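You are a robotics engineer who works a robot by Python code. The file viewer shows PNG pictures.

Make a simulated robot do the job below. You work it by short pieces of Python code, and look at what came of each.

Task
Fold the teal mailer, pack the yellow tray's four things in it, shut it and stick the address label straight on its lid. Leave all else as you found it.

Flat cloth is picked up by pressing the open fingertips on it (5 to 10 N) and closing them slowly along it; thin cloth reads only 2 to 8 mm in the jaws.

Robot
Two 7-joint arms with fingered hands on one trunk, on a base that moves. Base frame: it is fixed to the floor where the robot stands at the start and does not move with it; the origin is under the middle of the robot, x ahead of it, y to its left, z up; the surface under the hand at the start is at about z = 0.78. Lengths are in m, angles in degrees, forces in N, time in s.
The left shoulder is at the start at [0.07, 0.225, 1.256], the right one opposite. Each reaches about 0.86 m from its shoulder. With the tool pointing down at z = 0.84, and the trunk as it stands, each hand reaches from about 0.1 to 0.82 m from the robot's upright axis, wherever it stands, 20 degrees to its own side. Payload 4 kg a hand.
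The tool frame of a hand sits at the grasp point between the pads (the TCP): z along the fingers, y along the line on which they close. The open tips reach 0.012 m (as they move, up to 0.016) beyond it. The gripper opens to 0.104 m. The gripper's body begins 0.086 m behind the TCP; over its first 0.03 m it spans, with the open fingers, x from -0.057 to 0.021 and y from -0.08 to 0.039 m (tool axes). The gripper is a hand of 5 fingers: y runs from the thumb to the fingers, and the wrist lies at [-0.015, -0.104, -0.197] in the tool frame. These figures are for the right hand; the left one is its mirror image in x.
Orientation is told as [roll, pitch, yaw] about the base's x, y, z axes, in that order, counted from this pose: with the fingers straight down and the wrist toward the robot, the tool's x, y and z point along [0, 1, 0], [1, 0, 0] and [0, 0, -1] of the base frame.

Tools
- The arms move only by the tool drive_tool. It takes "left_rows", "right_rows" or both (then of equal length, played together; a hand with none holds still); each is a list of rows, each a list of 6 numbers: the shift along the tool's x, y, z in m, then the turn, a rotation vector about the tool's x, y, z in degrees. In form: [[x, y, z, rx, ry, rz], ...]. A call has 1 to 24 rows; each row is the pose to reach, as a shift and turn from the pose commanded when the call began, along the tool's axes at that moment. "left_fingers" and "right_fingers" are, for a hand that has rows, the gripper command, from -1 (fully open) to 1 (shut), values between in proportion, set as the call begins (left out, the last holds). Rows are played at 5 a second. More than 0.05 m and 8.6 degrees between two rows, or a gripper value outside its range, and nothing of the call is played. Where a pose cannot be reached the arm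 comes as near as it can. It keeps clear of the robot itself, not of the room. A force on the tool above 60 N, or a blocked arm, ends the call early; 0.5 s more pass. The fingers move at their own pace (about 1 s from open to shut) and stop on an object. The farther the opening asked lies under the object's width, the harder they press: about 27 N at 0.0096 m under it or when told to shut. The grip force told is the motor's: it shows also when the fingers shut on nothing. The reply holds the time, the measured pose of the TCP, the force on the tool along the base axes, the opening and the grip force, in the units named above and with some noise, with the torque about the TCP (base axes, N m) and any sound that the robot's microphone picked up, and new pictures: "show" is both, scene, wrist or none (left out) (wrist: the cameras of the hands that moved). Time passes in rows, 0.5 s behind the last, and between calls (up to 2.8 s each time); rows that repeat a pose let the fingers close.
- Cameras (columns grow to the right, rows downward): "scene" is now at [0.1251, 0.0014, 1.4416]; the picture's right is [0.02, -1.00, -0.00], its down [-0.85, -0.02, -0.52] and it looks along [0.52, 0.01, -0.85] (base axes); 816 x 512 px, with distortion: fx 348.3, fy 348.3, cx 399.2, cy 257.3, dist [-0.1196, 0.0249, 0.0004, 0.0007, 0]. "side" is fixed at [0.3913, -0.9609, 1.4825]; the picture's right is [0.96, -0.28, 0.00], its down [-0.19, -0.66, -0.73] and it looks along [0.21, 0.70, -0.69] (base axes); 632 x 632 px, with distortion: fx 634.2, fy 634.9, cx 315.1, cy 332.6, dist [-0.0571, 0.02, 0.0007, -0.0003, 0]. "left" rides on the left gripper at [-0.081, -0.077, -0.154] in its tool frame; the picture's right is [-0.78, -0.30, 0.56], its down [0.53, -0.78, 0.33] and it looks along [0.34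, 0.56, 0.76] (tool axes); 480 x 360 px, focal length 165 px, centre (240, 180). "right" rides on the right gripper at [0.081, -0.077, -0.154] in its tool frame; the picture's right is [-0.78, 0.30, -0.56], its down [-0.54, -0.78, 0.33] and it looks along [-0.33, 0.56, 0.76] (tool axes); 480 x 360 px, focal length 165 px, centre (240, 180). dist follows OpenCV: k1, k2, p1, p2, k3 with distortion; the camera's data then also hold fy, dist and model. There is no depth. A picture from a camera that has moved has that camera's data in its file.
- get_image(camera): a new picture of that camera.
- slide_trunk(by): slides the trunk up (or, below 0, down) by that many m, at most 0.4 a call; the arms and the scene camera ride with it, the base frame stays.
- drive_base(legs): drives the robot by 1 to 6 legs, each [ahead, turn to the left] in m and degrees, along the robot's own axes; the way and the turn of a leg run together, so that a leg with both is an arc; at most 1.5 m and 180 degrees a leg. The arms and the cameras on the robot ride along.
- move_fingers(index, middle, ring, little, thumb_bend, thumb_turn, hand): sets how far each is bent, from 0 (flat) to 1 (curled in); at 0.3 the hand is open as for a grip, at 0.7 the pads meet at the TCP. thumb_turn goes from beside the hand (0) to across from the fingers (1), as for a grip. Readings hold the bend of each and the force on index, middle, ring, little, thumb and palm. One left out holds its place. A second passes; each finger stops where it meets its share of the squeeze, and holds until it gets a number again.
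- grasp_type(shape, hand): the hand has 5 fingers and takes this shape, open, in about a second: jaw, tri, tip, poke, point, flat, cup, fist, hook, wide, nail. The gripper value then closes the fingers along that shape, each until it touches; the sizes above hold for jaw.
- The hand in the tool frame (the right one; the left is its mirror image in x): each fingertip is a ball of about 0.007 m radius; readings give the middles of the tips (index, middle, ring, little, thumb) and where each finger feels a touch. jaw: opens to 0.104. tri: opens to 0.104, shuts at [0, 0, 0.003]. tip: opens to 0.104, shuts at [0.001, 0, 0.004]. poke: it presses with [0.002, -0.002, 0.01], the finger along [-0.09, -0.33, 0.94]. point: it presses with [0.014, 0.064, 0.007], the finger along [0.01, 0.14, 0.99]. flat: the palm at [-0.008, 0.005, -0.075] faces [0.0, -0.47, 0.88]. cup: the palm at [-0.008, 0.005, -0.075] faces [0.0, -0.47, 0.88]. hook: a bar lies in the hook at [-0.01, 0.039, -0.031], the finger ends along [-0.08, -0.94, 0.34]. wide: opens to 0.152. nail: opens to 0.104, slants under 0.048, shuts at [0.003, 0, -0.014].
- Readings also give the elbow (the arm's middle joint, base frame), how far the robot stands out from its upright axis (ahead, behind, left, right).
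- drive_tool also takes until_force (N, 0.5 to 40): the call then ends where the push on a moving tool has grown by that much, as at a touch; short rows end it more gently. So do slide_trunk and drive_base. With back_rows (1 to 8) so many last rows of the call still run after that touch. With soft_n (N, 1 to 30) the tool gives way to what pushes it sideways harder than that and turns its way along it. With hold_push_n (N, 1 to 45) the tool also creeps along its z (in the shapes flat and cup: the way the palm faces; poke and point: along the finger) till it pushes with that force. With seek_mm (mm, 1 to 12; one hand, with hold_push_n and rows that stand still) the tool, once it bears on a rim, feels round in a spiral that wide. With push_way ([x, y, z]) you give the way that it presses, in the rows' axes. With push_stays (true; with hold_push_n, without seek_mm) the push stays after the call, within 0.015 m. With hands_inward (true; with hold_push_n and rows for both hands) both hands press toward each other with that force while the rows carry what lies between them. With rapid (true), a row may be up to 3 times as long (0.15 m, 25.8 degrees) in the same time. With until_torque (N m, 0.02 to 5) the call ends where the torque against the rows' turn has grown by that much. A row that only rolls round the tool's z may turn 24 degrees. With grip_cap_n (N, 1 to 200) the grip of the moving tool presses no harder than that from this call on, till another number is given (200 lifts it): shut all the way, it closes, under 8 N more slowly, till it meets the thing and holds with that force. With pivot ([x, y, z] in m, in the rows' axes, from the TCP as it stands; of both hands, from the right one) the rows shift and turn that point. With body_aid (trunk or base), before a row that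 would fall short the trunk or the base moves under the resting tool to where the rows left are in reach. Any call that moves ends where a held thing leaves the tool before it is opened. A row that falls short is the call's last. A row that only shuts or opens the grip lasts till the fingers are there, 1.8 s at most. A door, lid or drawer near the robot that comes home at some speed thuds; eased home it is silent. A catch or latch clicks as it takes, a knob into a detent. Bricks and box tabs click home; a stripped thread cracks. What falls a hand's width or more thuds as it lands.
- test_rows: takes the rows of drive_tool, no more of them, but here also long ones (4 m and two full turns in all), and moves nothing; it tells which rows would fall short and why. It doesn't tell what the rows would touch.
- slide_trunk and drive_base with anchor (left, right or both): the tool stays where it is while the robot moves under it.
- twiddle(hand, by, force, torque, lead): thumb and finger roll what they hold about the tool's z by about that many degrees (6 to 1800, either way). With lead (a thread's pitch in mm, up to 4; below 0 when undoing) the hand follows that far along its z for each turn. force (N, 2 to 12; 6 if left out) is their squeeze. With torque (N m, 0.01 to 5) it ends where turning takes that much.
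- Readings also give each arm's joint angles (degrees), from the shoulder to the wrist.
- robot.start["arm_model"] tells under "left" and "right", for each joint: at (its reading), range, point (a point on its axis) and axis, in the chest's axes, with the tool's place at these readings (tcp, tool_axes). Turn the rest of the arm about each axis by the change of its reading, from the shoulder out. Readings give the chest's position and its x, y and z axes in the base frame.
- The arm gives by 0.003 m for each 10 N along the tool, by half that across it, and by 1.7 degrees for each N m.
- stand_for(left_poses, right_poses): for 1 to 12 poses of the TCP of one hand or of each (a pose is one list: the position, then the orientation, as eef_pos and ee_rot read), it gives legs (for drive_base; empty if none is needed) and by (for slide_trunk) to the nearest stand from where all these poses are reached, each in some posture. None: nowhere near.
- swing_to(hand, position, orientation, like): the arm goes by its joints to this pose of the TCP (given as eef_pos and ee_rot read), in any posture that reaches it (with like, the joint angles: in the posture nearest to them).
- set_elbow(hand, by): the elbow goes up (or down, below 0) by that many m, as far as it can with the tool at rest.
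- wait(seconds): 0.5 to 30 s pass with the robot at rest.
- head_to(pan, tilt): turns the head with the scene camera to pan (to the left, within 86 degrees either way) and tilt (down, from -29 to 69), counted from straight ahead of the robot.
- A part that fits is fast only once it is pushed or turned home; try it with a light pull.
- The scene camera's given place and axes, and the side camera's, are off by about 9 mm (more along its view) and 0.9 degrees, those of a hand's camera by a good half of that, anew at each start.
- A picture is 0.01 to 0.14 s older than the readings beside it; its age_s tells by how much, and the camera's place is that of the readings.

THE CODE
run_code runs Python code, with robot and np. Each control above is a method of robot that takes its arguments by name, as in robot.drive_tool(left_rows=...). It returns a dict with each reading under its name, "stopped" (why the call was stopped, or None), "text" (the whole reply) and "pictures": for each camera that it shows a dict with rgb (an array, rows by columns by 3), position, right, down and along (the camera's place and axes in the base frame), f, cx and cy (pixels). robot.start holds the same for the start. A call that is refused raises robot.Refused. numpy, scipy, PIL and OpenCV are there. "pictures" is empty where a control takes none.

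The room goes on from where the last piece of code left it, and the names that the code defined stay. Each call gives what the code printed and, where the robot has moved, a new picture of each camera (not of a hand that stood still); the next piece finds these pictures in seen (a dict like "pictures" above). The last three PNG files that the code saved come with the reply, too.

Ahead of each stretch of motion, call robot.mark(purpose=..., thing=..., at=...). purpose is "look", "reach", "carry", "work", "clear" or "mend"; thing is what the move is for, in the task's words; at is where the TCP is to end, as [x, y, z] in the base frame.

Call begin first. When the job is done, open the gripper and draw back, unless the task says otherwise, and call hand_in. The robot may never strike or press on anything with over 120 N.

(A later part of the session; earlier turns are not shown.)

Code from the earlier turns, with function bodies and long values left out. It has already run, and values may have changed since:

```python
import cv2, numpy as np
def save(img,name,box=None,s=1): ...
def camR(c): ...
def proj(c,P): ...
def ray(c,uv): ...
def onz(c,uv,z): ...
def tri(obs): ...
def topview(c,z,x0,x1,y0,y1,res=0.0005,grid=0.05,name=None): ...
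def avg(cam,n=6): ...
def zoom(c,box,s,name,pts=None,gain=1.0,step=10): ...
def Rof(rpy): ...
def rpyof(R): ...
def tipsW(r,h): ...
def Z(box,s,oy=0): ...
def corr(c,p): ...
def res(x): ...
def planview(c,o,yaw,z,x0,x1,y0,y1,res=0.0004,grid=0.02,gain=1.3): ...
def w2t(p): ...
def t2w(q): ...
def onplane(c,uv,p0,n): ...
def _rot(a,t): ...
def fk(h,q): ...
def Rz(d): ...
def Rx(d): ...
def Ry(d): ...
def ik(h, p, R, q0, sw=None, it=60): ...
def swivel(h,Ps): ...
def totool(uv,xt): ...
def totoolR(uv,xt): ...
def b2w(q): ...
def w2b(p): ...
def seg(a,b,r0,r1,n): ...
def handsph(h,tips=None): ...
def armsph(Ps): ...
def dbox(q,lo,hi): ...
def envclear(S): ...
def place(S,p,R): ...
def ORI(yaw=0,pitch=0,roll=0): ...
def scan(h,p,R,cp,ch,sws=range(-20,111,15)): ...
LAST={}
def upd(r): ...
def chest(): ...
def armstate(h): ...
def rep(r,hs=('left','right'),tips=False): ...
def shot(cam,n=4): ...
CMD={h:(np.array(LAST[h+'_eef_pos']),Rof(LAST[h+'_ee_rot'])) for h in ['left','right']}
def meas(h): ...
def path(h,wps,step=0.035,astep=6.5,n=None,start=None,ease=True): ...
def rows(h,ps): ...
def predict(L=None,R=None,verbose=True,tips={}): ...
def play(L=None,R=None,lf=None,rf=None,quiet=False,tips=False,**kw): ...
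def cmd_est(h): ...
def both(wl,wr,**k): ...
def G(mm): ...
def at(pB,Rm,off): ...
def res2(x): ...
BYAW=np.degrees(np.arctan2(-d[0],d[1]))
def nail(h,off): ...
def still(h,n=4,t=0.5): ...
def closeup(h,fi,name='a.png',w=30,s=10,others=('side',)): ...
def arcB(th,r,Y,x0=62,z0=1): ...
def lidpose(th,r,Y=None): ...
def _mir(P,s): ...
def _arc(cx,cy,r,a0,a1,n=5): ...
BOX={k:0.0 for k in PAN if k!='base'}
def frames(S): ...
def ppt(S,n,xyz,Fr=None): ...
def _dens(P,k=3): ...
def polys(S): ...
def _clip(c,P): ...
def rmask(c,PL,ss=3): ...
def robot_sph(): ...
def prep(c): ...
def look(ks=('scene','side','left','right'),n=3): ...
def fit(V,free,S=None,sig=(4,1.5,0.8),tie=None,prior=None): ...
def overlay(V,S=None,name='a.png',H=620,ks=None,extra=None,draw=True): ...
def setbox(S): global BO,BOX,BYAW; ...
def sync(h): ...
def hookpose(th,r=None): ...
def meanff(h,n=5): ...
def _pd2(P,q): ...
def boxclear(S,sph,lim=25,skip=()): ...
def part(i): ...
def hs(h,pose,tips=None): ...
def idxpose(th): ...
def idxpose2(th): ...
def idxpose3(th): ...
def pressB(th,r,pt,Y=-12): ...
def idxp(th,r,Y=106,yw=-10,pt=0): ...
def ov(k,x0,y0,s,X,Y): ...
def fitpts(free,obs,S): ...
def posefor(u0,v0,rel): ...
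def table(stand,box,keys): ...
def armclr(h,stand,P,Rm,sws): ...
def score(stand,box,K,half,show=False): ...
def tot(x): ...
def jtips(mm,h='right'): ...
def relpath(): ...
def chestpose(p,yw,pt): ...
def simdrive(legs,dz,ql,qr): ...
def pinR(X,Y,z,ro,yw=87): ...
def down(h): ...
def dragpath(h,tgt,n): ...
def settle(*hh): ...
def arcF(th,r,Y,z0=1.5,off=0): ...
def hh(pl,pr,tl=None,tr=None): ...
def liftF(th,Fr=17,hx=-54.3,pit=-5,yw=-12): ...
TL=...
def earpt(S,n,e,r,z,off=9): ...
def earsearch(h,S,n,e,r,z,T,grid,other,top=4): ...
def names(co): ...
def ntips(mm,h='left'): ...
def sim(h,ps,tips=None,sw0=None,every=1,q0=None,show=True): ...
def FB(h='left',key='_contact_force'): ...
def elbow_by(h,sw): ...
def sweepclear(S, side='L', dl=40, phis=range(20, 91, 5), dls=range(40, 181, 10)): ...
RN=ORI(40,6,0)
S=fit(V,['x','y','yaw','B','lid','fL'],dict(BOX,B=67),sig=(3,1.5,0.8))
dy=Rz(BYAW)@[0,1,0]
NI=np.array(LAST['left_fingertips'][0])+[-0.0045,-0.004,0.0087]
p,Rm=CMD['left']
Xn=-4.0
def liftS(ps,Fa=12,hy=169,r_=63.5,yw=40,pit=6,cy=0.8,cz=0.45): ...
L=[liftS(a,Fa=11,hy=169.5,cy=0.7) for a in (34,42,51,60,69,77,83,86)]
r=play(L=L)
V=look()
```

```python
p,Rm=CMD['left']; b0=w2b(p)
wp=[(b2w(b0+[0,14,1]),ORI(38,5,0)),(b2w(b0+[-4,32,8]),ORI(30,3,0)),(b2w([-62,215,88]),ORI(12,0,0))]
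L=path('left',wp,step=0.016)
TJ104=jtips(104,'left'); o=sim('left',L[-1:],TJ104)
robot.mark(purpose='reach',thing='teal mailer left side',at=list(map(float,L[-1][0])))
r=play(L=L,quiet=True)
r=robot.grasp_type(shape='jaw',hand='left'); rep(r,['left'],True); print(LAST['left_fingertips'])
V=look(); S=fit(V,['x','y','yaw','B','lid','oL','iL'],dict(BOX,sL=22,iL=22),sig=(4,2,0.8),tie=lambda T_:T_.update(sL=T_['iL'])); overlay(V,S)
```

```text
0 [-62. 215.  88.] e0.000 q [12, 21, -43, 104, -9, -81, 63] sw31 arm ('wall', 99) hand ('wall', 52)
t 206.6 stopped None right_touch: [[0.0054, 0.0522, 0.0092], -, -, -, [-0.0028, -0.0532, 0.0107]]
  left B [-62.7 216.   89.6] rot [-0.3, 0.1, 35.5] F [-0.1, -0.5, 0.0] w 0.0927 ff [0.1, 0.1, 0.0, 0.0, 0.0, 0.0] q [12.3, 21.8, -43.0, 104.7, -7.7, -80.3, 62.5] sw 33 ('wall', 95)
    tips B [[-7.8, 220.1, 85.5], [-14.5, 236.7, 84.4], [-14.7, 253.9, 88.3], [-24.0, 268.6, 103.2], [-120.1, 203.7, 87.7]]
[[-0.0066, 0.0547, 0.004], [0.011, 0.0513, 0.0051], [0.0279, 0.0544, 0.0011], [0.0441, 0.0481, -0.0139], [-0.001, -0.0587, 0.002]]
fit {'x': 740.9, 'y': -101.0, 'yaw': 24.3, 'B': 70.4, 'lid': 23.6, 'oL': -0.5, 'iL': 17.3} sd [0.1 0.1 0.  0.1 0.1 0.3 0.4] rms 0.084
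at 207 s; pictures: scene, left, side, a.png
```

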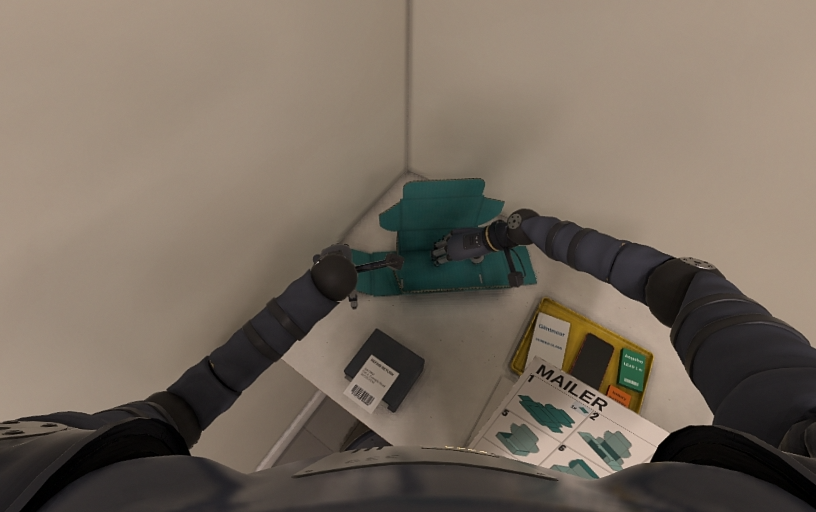

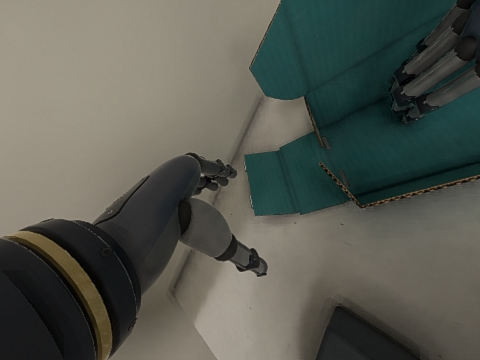

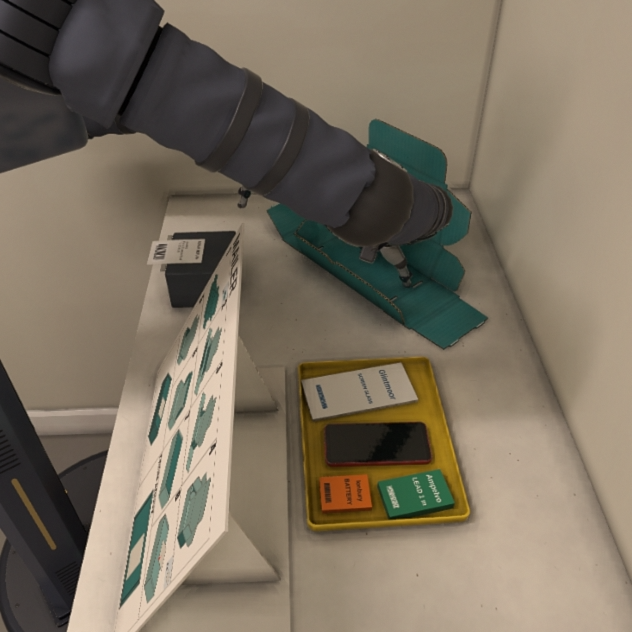

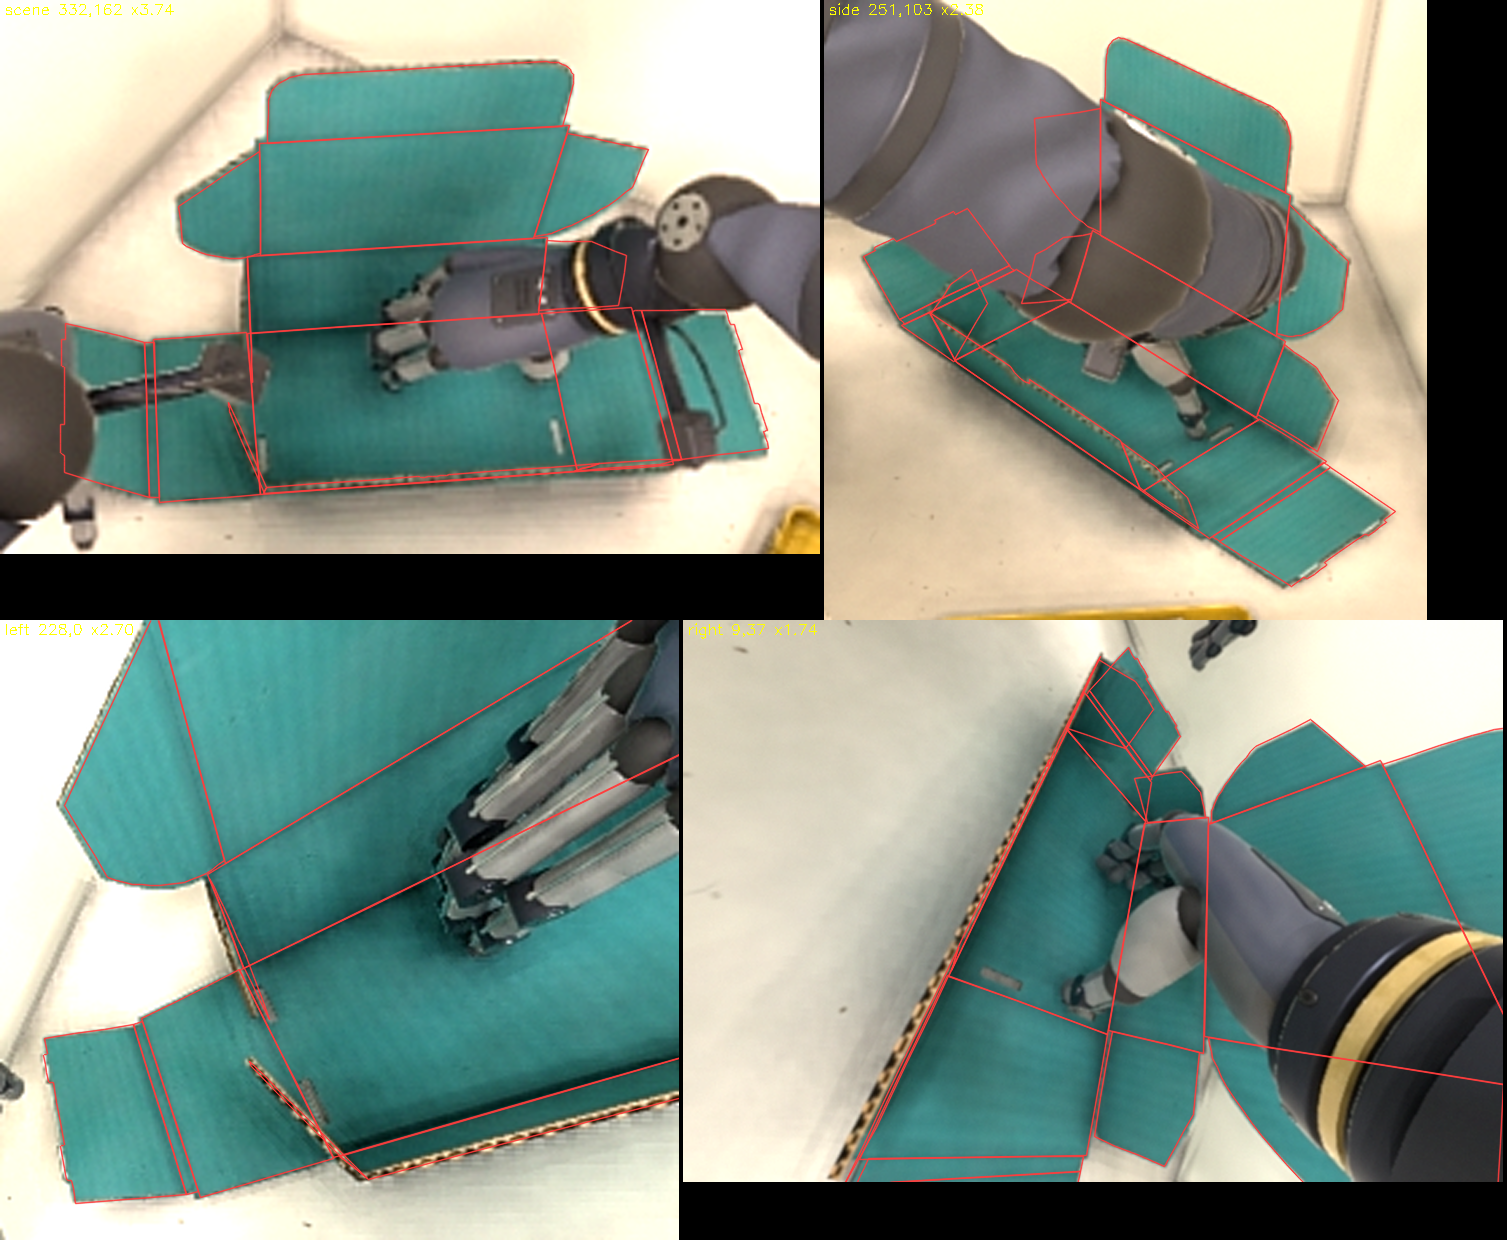

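```python
setbox(dict(S,oL=0.0)); J56=jtips(56,'left'); Xs=-12
def sst(ph,dl,side='L',S0=None): return dict(S0 or BOX,**{'o'+side:ph,'s'+side:dl/2,'i'+side:dl/2})
def sball(ph,dl,d,X=None,side='L',off=8.5):
    sg=1 if side=='L' else -1
    return w2b(ppt(sst(ph,dl,side),'i'+side,[Xs if X is None else X,sg*(173+d),-off])[0])
def sedge(dl,side='L',h=8,gap=0,X=None):
    sg=1 if side=='L' else -1
    return w2b(ppt(sst(0,dl,side),'i'+side,[Xs if X is None else X,sg*233.2,0])[0])+[0,sg*(8.5+gap),-h]
seq=[]
for dl,yw in ((35,8),(44,2),(55,-5),(66,-12),(77,-19),(88,-26)):
    seq.append((0,dl,at(sedge(dl),ORI(yw,0,0),J56[0])))
for ph,dl,yw in ((4,94,-33),(13,97,-40),(24,98,-47),(36,98,-54),(48,98,-61),(60,98,-68),(72,98,-74),(82,99,-78),(88,102,-80)):
    d=52-7*np.radians(ph+dl-90); seq.append((ph,dl,at(sball(ph,dl,d),ORI(yw,0,0),J56[0])))
for ph,dl,x in seq: print(ph,dl,np.round(w2b(x[0]+x[1]@J56[0])),np.round(w2b(x[0]+x[1]@J56[4])),boxclear(sst(ph,dl),hs('left',x,J56),lim=12),hh(x,meas('right'),J56)[0])
LA=path('left',[at(sedge(35,gap=9)+[0,0,22],ORI(11,0,0),J56[0]),at(sedge(35,gap=6),ORI(10,0,0),J56[0])],step=0.02)
o=sim('left',LA+[x for _,_,x in seq],J56,every=2)
```

```text
0 35 [-12. 231.  30.] [-84. 227.  31.] {'iL': (0, 'idx')} 173
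0 44 [-12. 224.  38.] [-84. 228.  39.] {'iL': (-1, 'idx')} 185
0 55 [-12. 215.  46.] [-83. 228.  47.] {'iL': (-1, 'idx')} 180
0 66 [-12. 205.  52.] [-81. 226.  53.] {'iL': (-1, 'idx')} 170
0 77 [-12. 194.  56.] [-78. 223.  57.] {'iL': (-2, 'idx')} 158
0 88 [-12. 182.  58.] [-74. 219.  59.] {'iL': (-2, 'idx')} 146
4 94 [-12. 172.  63.] [-69. 216.  64.] {'iL': (-1, 'idx')} 137
13 97 [-12. 159.  71.] [-63. 210.  72.] {'iL': (1, 'idxtip')} 127
24 98 [-12. 145.  79.] [-56. 201.  80.] {'iL': (1, 'idxtip')} 116
36 98 [-12. 129.  85.] [-49. 190.  86.] {'iL': (0, 'idxtip')} 103
48 98 [-12. 112.  88.] [-41. 177.  89.] {'iL': (0, 'idxtip'), 'fL': (11, 'lit')} 89
60 98 [-12.  95.  87.] [-33. 164.  88.] {'iL': (0, 'idxtip')} 74
72 98 [-12.  79.  84.] [-26. 149.  85.] {'iL': (1, 'idxtip')} 58
82 99 [-12.  66.  78.] [-21. 137.  79.] {'iL': (0, 'midtip')} 44
88 102 [-12.  59.  71.] [-19. 131.  72.] {'eFL': (9, 'thtip'), 'iL': (0, 'midtip')} 34
   0 [-55. 228.  78.] e0.000 q [13, 22, -42, 102, -7, -78, 63] sw34 arm ('wall', 91) hand ('wall', 51)
   2 [-48. 238.  48.] e0.000 q [12, 23, -43, 97, -7, -71, 63] sw36 arm ('wall', 90) hand ('wall', 38)
   4 [-48. 232.  34.] e0.000 q [12, 23, -44, 94, -7, -68, 62] sw36 arm ('wall', 91) hand ('wall', 43)
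   6 [-47. 224.  50.] e0.000 q [15, 28, -46, 97, 2, -63, 52] sw43 arm ('wall', 65) hand ('wall', 48)
   8 [-44. 211.  60.] e0.000 q [19, 31, -50, 97, 12, -56, 40] sw49 arm ('wall', 40) hand ('wall', 59)
   10 [-39. 196.  66.] e0.000 q [25, 34, -55, 95, 25, -50, 25] sw56 arm ('wall', 18) hand ('wall', 70)
   12 [-32. 175.  83.] e0.000 q [33, 34, -61, 92, 40, -47, 9] sw61 arm ('wall', 0) hand ('wall', 73)
   14 [-24. 146.  92.] e0.000 q [40, 31, -66, 86, 56, -46, -10] sw64 arm ('wall', -5) hand ('wall', 68)
   16 [-16. 115.  87.] e0.000 q [45, 25, -69, 76, 70, -47, -30] sw64 arm ('wall', 5) hand ('wall', 68)
   18 [-12.  95.  75.] e0.000 q [46, 21, -70, 69, 75, -48, -41] sw63 arm ('wall', 21) hand ('wall', 73)
at 207 s; pictures: none, as the robot has not moved
```

```python
for sw in (8,0):
    print(sw,elbow_by('left',sw)); o=sim('left',LA+[x for _,_,x in seq],J56,every=4,sw0=sw)
```

```text
8 -0.02713527863025189
   0 [-55. 228.  78.] e0.000 q [2, 6, -22, 102, -18, -73, 42] sw8 arm ('disp', 139) hand ('wall', 51)
   4 [-48. 232.  34.] e0.000 q [2, 8, -23, 94, -16, -64, 41] sw11 arm ('disp', 117) hand ('wall', 43)
   8 [-44. 211.  60.] e0.000 q [7, 18, -29, 97, 8, -60, 19] sw26 arm ('wall', 103) hand ('wall', 59)
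   12 [-32. 175.  83.] e0.000 q [20, 24, -38, 92, 35, -57, -7] sw39 arm ('wall', 63) hand ('wall', 73)
   16 [-16. 115.  87.] e0.000 q [33, 18, -47, 76, 57, -59, -38] sw42 arm ('wall', 54) hand ('wall', 68)
   18 [-12.  95.  75.] e0.000 q [36, 14, -48, 69, 61, -59, -47] sw42 arm ('wall', 64) hand ('wall', 73)
0 -0.028909141161279628
   0 [-55. 228.  78.] e0.000 q [0, 0, -17, 102, -21, -71, 35] sw0 arm ('disp', 136) hand ('wall', 51)
   4 [-48. 232.  34.] e0.000 q [0, 2, -17, 94, -18, -62, 35] sw3 arm ('disp', 114) hand ('wall', 43)
   8 [-44. 211.  60.] e0.000 q [5, 13, -23, 97, 7, -60, 12] sw19 arm ('wall', 103) hand ('wall', 59)
   12 [-32. 175.  83.] e0.000 q [17, 20, -32, 92, 33, -60, -12] sw32 arm ('wall', 73) hand ('wall', 73)
   16 [-16. 115.  87.] e0.000 q [30, 16, -41, 76, 54, -63, -41] sw36 arm ('wall', 68) hand ('wall', 68)
   18 [-12.  95.  75.] e0.000 q [33, 12, -42, 69, 57, -62, -49] sw35 arm ('wall', 73) hand ('wall', 73)
at 207 s; pictures: none, as the robot has not moved
```

```python
r=robot.set_elbow(hand='left',by=-0.026); rep(r,['left'])
L=LA+[x for _,_,x in seq[:6]]
robot.mark(purpose='work',thing='teal mailer left side',at=list(map(float,seq[-1][2][0])))
r=play(L=L,lf=G(56),tips=True); print(r.get('left_touch'),FB(),LAST['left_fingertips'])
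o=sim('left',[x for _,_,x in seq[6:]],J56,every=2)
V=look(); overlay(V,sst(0,88),name='a.png')
```

```text
t 207.7 stopped None right_touch: [[0.0047, 0.0538, 0.0092], -, -, -, [-0.0026, -0.0527, 0.0102]]
  left B [-64.2 216.6  88.1] rot [-0.4, 0.3, 35.5] F [0.5, -0.1, 0.3] w 0.1014 ff [0.0, 0.0, 0.0, 0.0, 0.0, 0.1] q [4.2, 11.3, -29.7, 104.7, -14.8, -77.7, 48.6] sw 16 ('disp', 149)
t 210.0 stopped None left_touch: [[-0.0115, 0.0425, -0.0054], -, -, -, -] right_touch: [[0.0046, 0.0532, 0.0095], -, -, -, [-0.0032, -0.0529, 0.0095]]
  left B [-41.2 203.8  61.5] rot [-0.6, -0.4, -2.4] F [0.0, 1.1, 0.2] w 0.0557 ff [1.5, 0.0, 0.0, 0.1, 0.0, 0.0] q [13.2, 25.0, -37.7, 96.1, 17.3, -55.5, 18.4] sw 38 ('wall', 77)
    tips B [[-12.2, 182.6, 58.2], [-4.7, 197.7, 57.8], [4.0, 212.4, 61.6], [11.9, 224.2, 73.5], [-73.2, 220.1, 58.5]]
[[-0.0115, 0.0425, -0.0054], None, None, None, None] [0.45 1.   0.2 ] [[-0.0059, 0.0354, 0.0036], [0.0109, 0.0353, 0.0038], [0.0279, 0.0365, -0.0001], [0.0419, 0.0384, -0.0122], [0.0002, -0.0359, 0.0027]]
   0 [-39. 196.  66.] e0.000 q [16, 26, -40, 95, 23, -55, 12] sw41 arm ('wall', 65) hand ('wall', 70)
   2 [-32. 175.  83.] e0.000 q [23, 28, -45, 92, 37, -54, -2] sw46 arm ('wall', 41) hand ('wall', 73)
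   4 [-24. 146.  92.] e0.000 q [31, 26, -50, 86, 50, -54, -18] sw49 arm ('wall', 31) hand ('wall', 68)
   6 [-16. 115.  87.] e0.000 q [37, 21, -53, 76, 61, -55, -36] sw49 arm ('wall', 37) hand ('wall', 68)
   8 [-12.  95.  75.] e0.000 q [39, 17, -55, 68, 66, -55, -45] sw48 arm ('wall', 49) hand ('wall', 73)
at 210 s; pictures: scene, left, side, a.png
```

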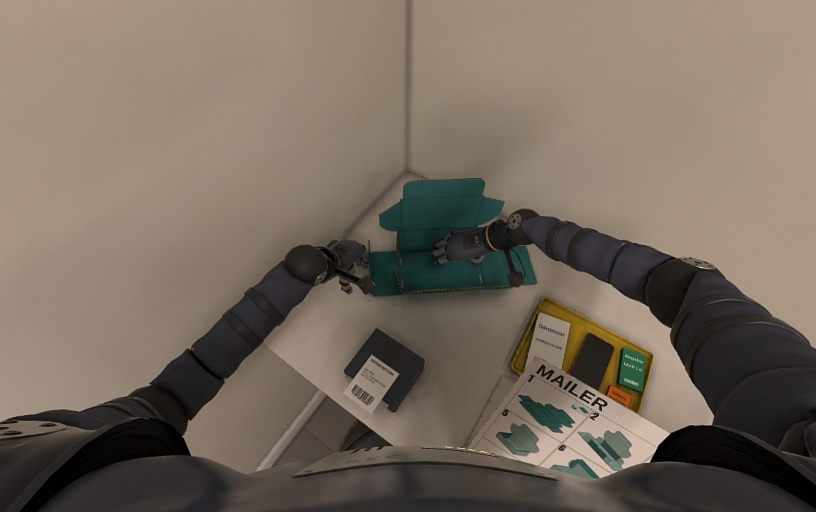

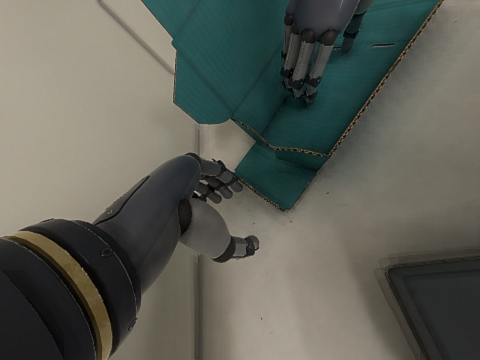

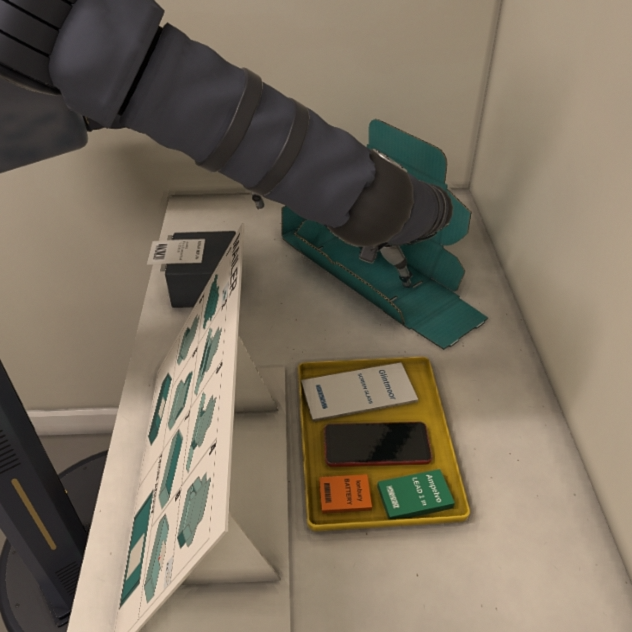

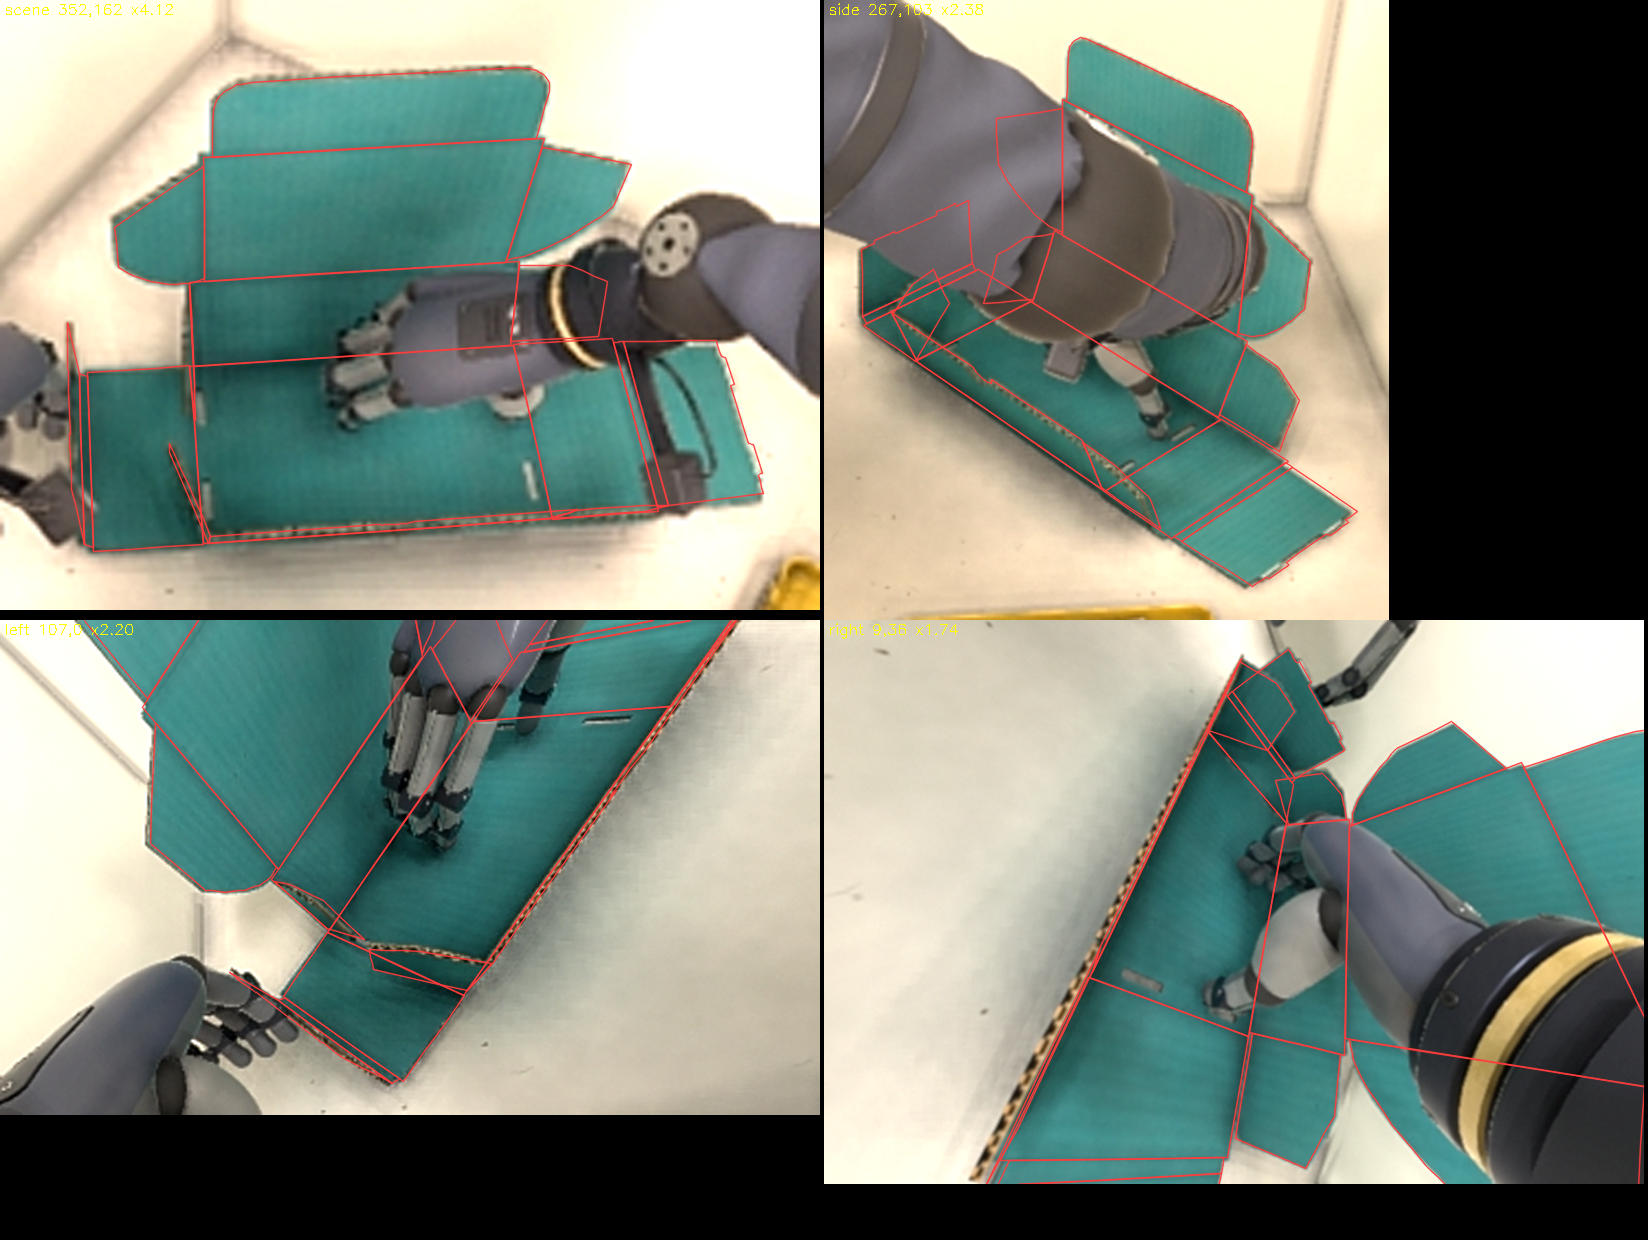

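```python
r=play(L=[x for _,_,x in seq[6:11]],tips=True); print(r.get('left_touch'),FB())
V=look(); S=fit(V,['oL','iL'],sst(45,98),sig=(4,2,0.8),tie=lambda T_:T_.update(sL=T_['iL'])); overlay(V,S,name='a.png')
```

```text
t 211.5 stopped None right_touch: [[0.0047, 0.0542, 0.0104], -, -, -, [-0.0025, -0.0534, 0.0097]]
  left B [-23.4 145.8  92.2] rot [-0.5, -0.7, -37.5] F [0.3, 0.3, 0.3] w 0.0559 ff [0.0, 0.1, 0.0, 0.1, 0.1, 0.0] q [30.4, 26.0, -49.3, 86.0, 51.7, -53.7, -20.1] sw 49 ('wall', 31)
    tips B [[-11.8, 111.7, 89.1], [2.9, 119.8, 88.7], [18.5, 126.8, 92.5], [31.7, 131.9, 104.5], [-40.2, 177.4, 89.1]]
None [0.4  0.15 0.3 ]
fit {'oL': -2.9, 'iL': 55.1} sd [0.7 0.3] rms 0.134
at 212 s; pictures: scene, left, side, a.png
```

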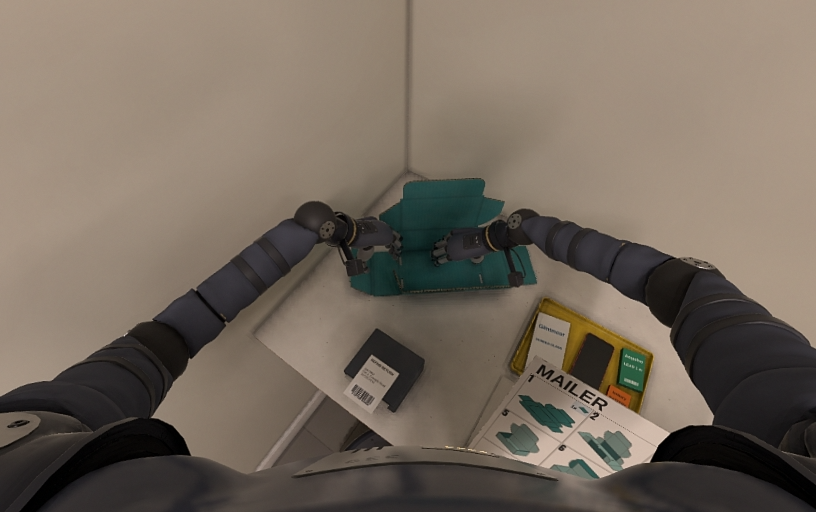

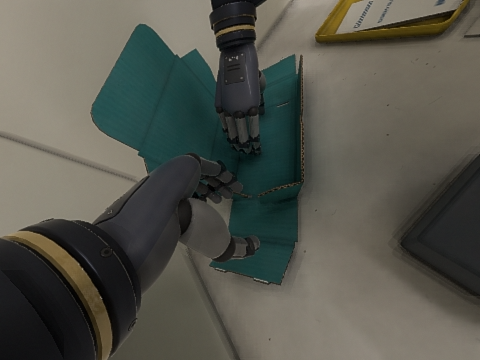

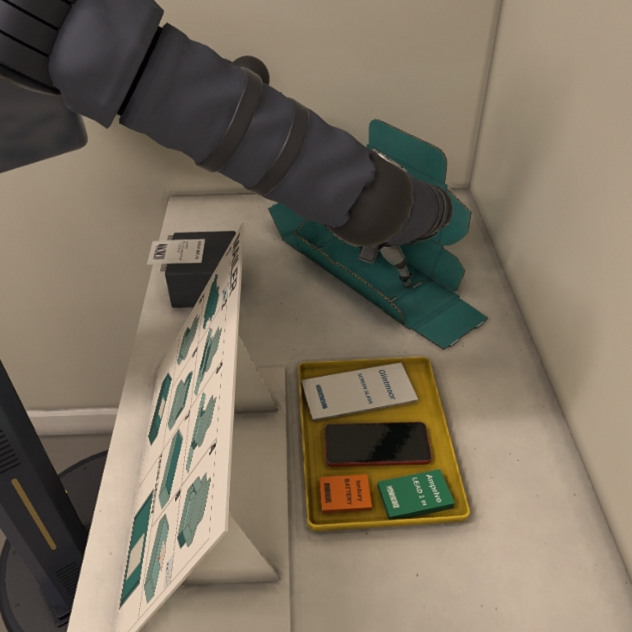

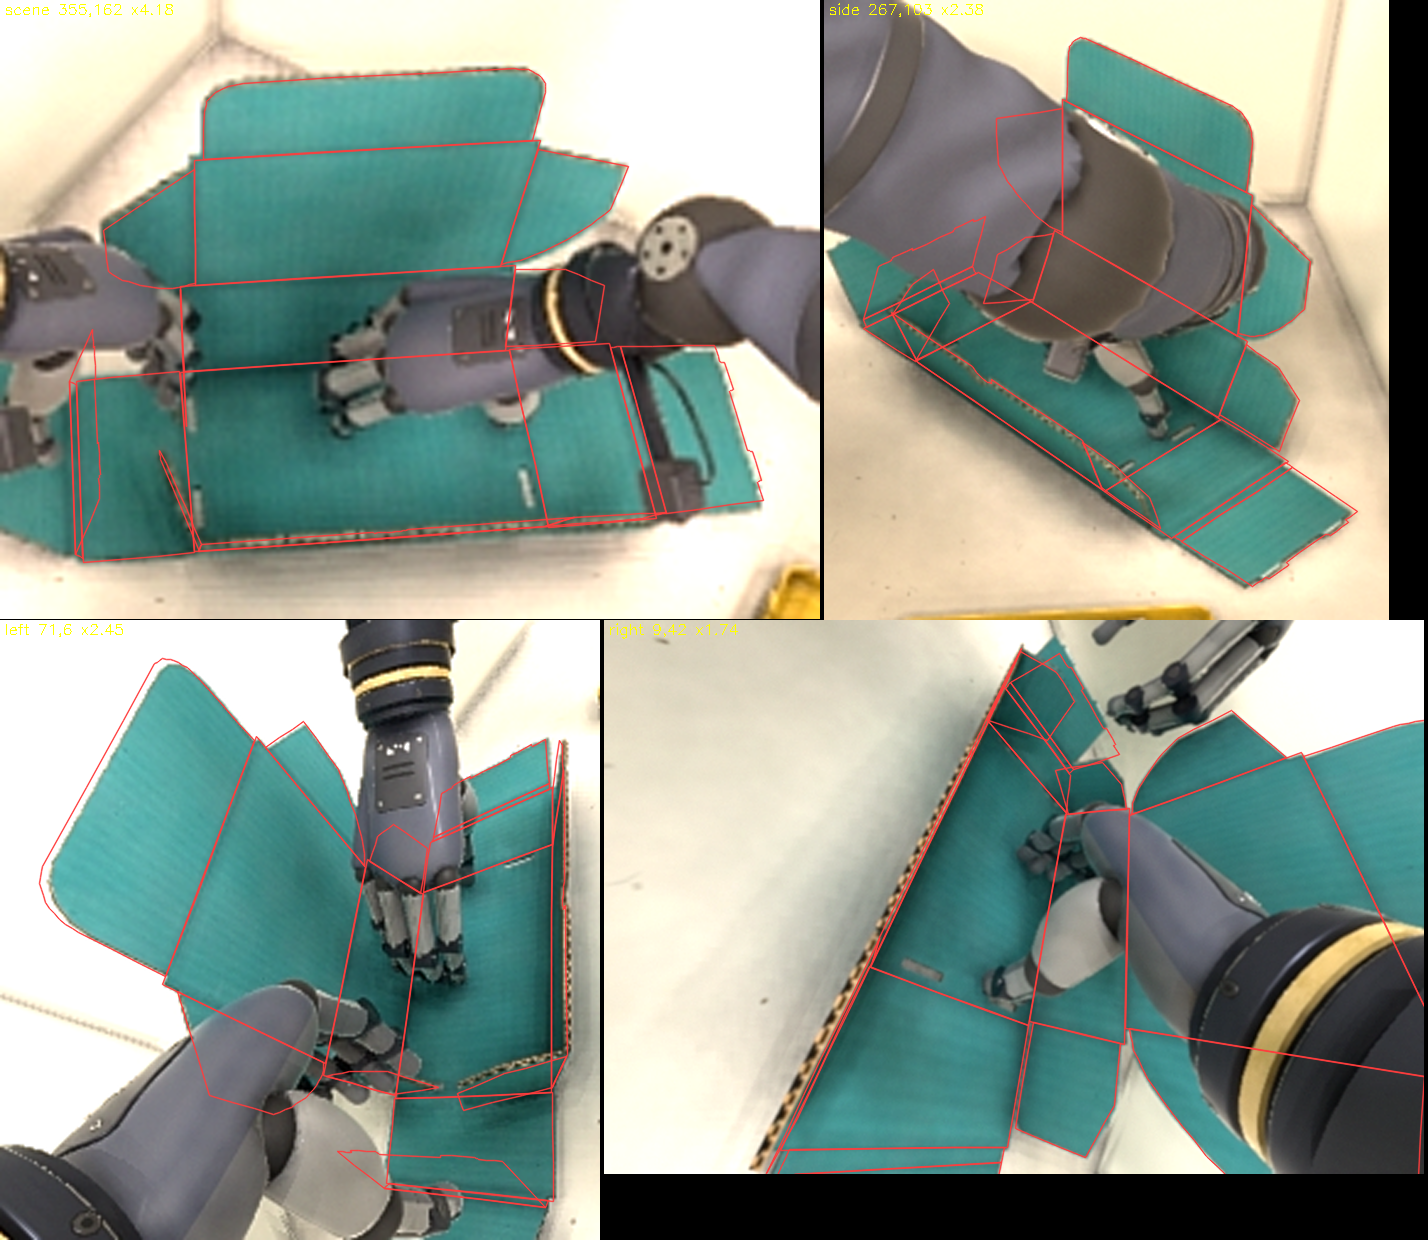

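```python
S=fit(V,['iL'],sst(0,44),sig=(3,1.5,0.8),tie=lambda T_:T_.update(sL=T_['iL'])); d0=2*S['iL']; print(d0)
J56=np.array(LAST['left_fingertips'])
seq=[]
for dl in np.linspace(d0,88,5):
    seq.append((0,dl,at(sedge(dl,h=30),ORI(8-8*(dl-d0)/(88-d0),0,-8),J56[0])))
for i,ph in enumerate((3,10,18,26,35,44,53,62,71,80,87)):
    seq.append((ph,93,at(sball(ph,93,30+0.2*i),ORI(-7.3*(i+1),0,-8+8*min(1,i/5)),J56[0])))
for ph,dl,x in seq: print(ph,round(dl),np.round(w2b(x[0]+x[1]@J56[0])),np.round(w2b(x[0]+x[1]@J56[4])),boxclear(sst(ph,dl),hs('left',x,J56),lim=10))
LA=path('left',[at([-12,190,85],ORI(-22,0,-3),J56[0]),at(sedge(d0,gap=10,h=-14),ORI(3,0,-7),J56[0]),at(sedge(d0,gap=7,h=30),ORI(8,0,-8),J56[0])],step=0.03,astep=8)
print([boxclear(sst(0,d0),hs('left',x,J56),lim=10) for x in LA])
o=sim('left',LA+[x for _,_,x in seq],J56,every=3)
```

```text
fit {'iL': 20.9} sd [0.5] rms 0.096
41.83863054353725
0 42 [-12. 226.  14.] [-83. 222.  14.] {'iL': (2, 'idx')}
0 53 [-12. 217.  23.] [-84. 215.  23.] {'iL': (1, 'idx')}
0 65 [-12. 206.  30.] [-84. 207.  30.] {'iL': (1, 'idx')}
0 76 [-12. 194.  34.] [-83. 198.  34.] {'iL': (1, 'idx')}
0 88 [-12. 182.  36.] [-83. 188.  36.] {'iL': (0, 'idx')}
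3 93 [-12. 176.  41.] [-82. 191.  41.] {'iL': (1, 'idxtip')}
10 93 [-12. 171.  49.] [-79. 195.  50.] {'iL': (0, 'idxtip')}
18 93 [-12. 163.  59.] [-76. 196.  59.] {'iL': (0, 'idxtip')}
26 93 [-12. 155.  67.] [-71. 195.  67.] {'iL': (0, 'idxtip')}
35 93 [-12. 144.  74.] [-66. 191.  75.] {'iL': (1, 'idxtip')}
44 93 [-12. 132.  80.] [-59. 185.  81.] {'iL': (1, 'idxtip')}
53 93 [-12. 119.  84.] [-52. 178.  84.] {'iL': (0, 'idxtip')}
62 93 [-12. 106.  85.] [-44. 170.  86.] {'iL': (0, 'idxtip')}
71 93 [-12.  92.  85.] [-36. 160.  86.] {'iL': (1, 'idxtip')}
80 93 [-12.  79.  82.] [-27. 149.  83.] {'iL': (1, 'idxtip')}
87 93 [-12.  69.  79.] [-18. 141.  80.] {'iL': (0, 'midtip')}
[{}, {}, {}, {}, {}, {}, {}, {}, {}, {}, {}, {'iL': (9, 'idx')}]
   0 [-27. 155.  91.] e0.000 q [28, 27, -48, 89, 46, -54, -12] sw48 arm ('wall', 33) hand ('wall', 69)
   3 [-37. 186.  90.] e0.000 q [20, 28, -42, 96, 30, -56, 9] sw44 arm ('wall', 46) hand ('wall', 76)
   6 [-44. 219.  85.] e0.000 q [11, 26, -35, 102, 14, -61, 30] sw37 arm ('wall', 77) hand ('wall', 48)
   9 [-48. 240.  58.] e0.000 q [4, 21, -29, 100, 0, -61, 46] sw28 arm ('wall', 103) hand ('wall', 32)
   12 [-48. 227.  17.] e0.000 q [3, 16, -29, 92, -7, -56, 51] sw23 arm ('disp', 115) hand ('wall', 42)
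   15 [-48. 199.  37.] e0.000 q [6, 16, -32, 94, -4, -58, 47] sw23 arm ('disp', 128) hand ('wall', 63)
   18 [-45. 186.  52.] e0.000 q [11, 21, -37, 95, 11, -56, 33] sw33 arm ('wall', 98) hand ('wall', 72)
   21 [-37. 170.  78.] e0.000 q [21, 26, -45, 94, 27, -55, 13] sw44 arm ('wall', 53) hand ('wall', 89)
   24 [-26. 139.  89.] e0.000 q [32, 26, -53, 86, 48, -52, -12] sw50 arm ('wall', 29) hand ('wall', 78)
   27 [-12. 105.  82.] e0.000 q [41, 19, -58, 70, 69, -55, -44] sw53 arm ('wall', 35) hand ('wall', 65)
at 212 s; pictures: none, as the robot has not moved
```

```python
robot.mark(purpose='mend',thing='teal mailer left side',at=list(map(float,LA[-1][0])))
r=play(L=LA,quiet=True); assert not r['stopped']
robot.mark(purpose='work',thing='teal mailer left side',at=list(map(float,seq[-1][2][0])))
r=play(L=[x for _,_,x in seq[:9]],tips=True); print(r.get('left_touch'),FB())
V=look(); S=fit(V,['oL','iL'],sst(22,98),sig=(4,2,0.8),tie=lambda T_:T_.update(sL=T_['iL'])); overlay(V,S,name='a.png')
```

```text
t 216.7 stopped None left_touch: [[-0.0092, 0.0343, 0.0121], -, -, -, -] right_touch: [[0.0064, 0.0541, 0.009], -, -, -, [-0.0028, -0.0531, 0.01]]
  left B [-40.3 179.   67. ] rot [-3.6, 0.0, -5.7] F [-0.2, 2.1, 0.6] w 0.0556 ff [1.9, 0.1, 0.0, 0.0, 0.1, 0.1] q [17.7, 25.9, -42.9, 94.6, 23.1, -54.2, 19.1] sw 42 ('wall', 62)
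    tips B [[-15.2, 157.0, 63.8], [-4.4, 170.5, 62.5], [5.2, 184.8, 65.3], [14.2, 196.7, 76.5], [-71.4, 196.9, 64.3]]
[[-0.0092, 0.0343, 0.0121], None, None, None, None] [0.68 2.   0.6 ]
fit {'oL': 12.4, 'iL': 52.5} sd [1.9 0.7] rms 0.078
at 217 s; pictures: scene, left, side, a.png
```

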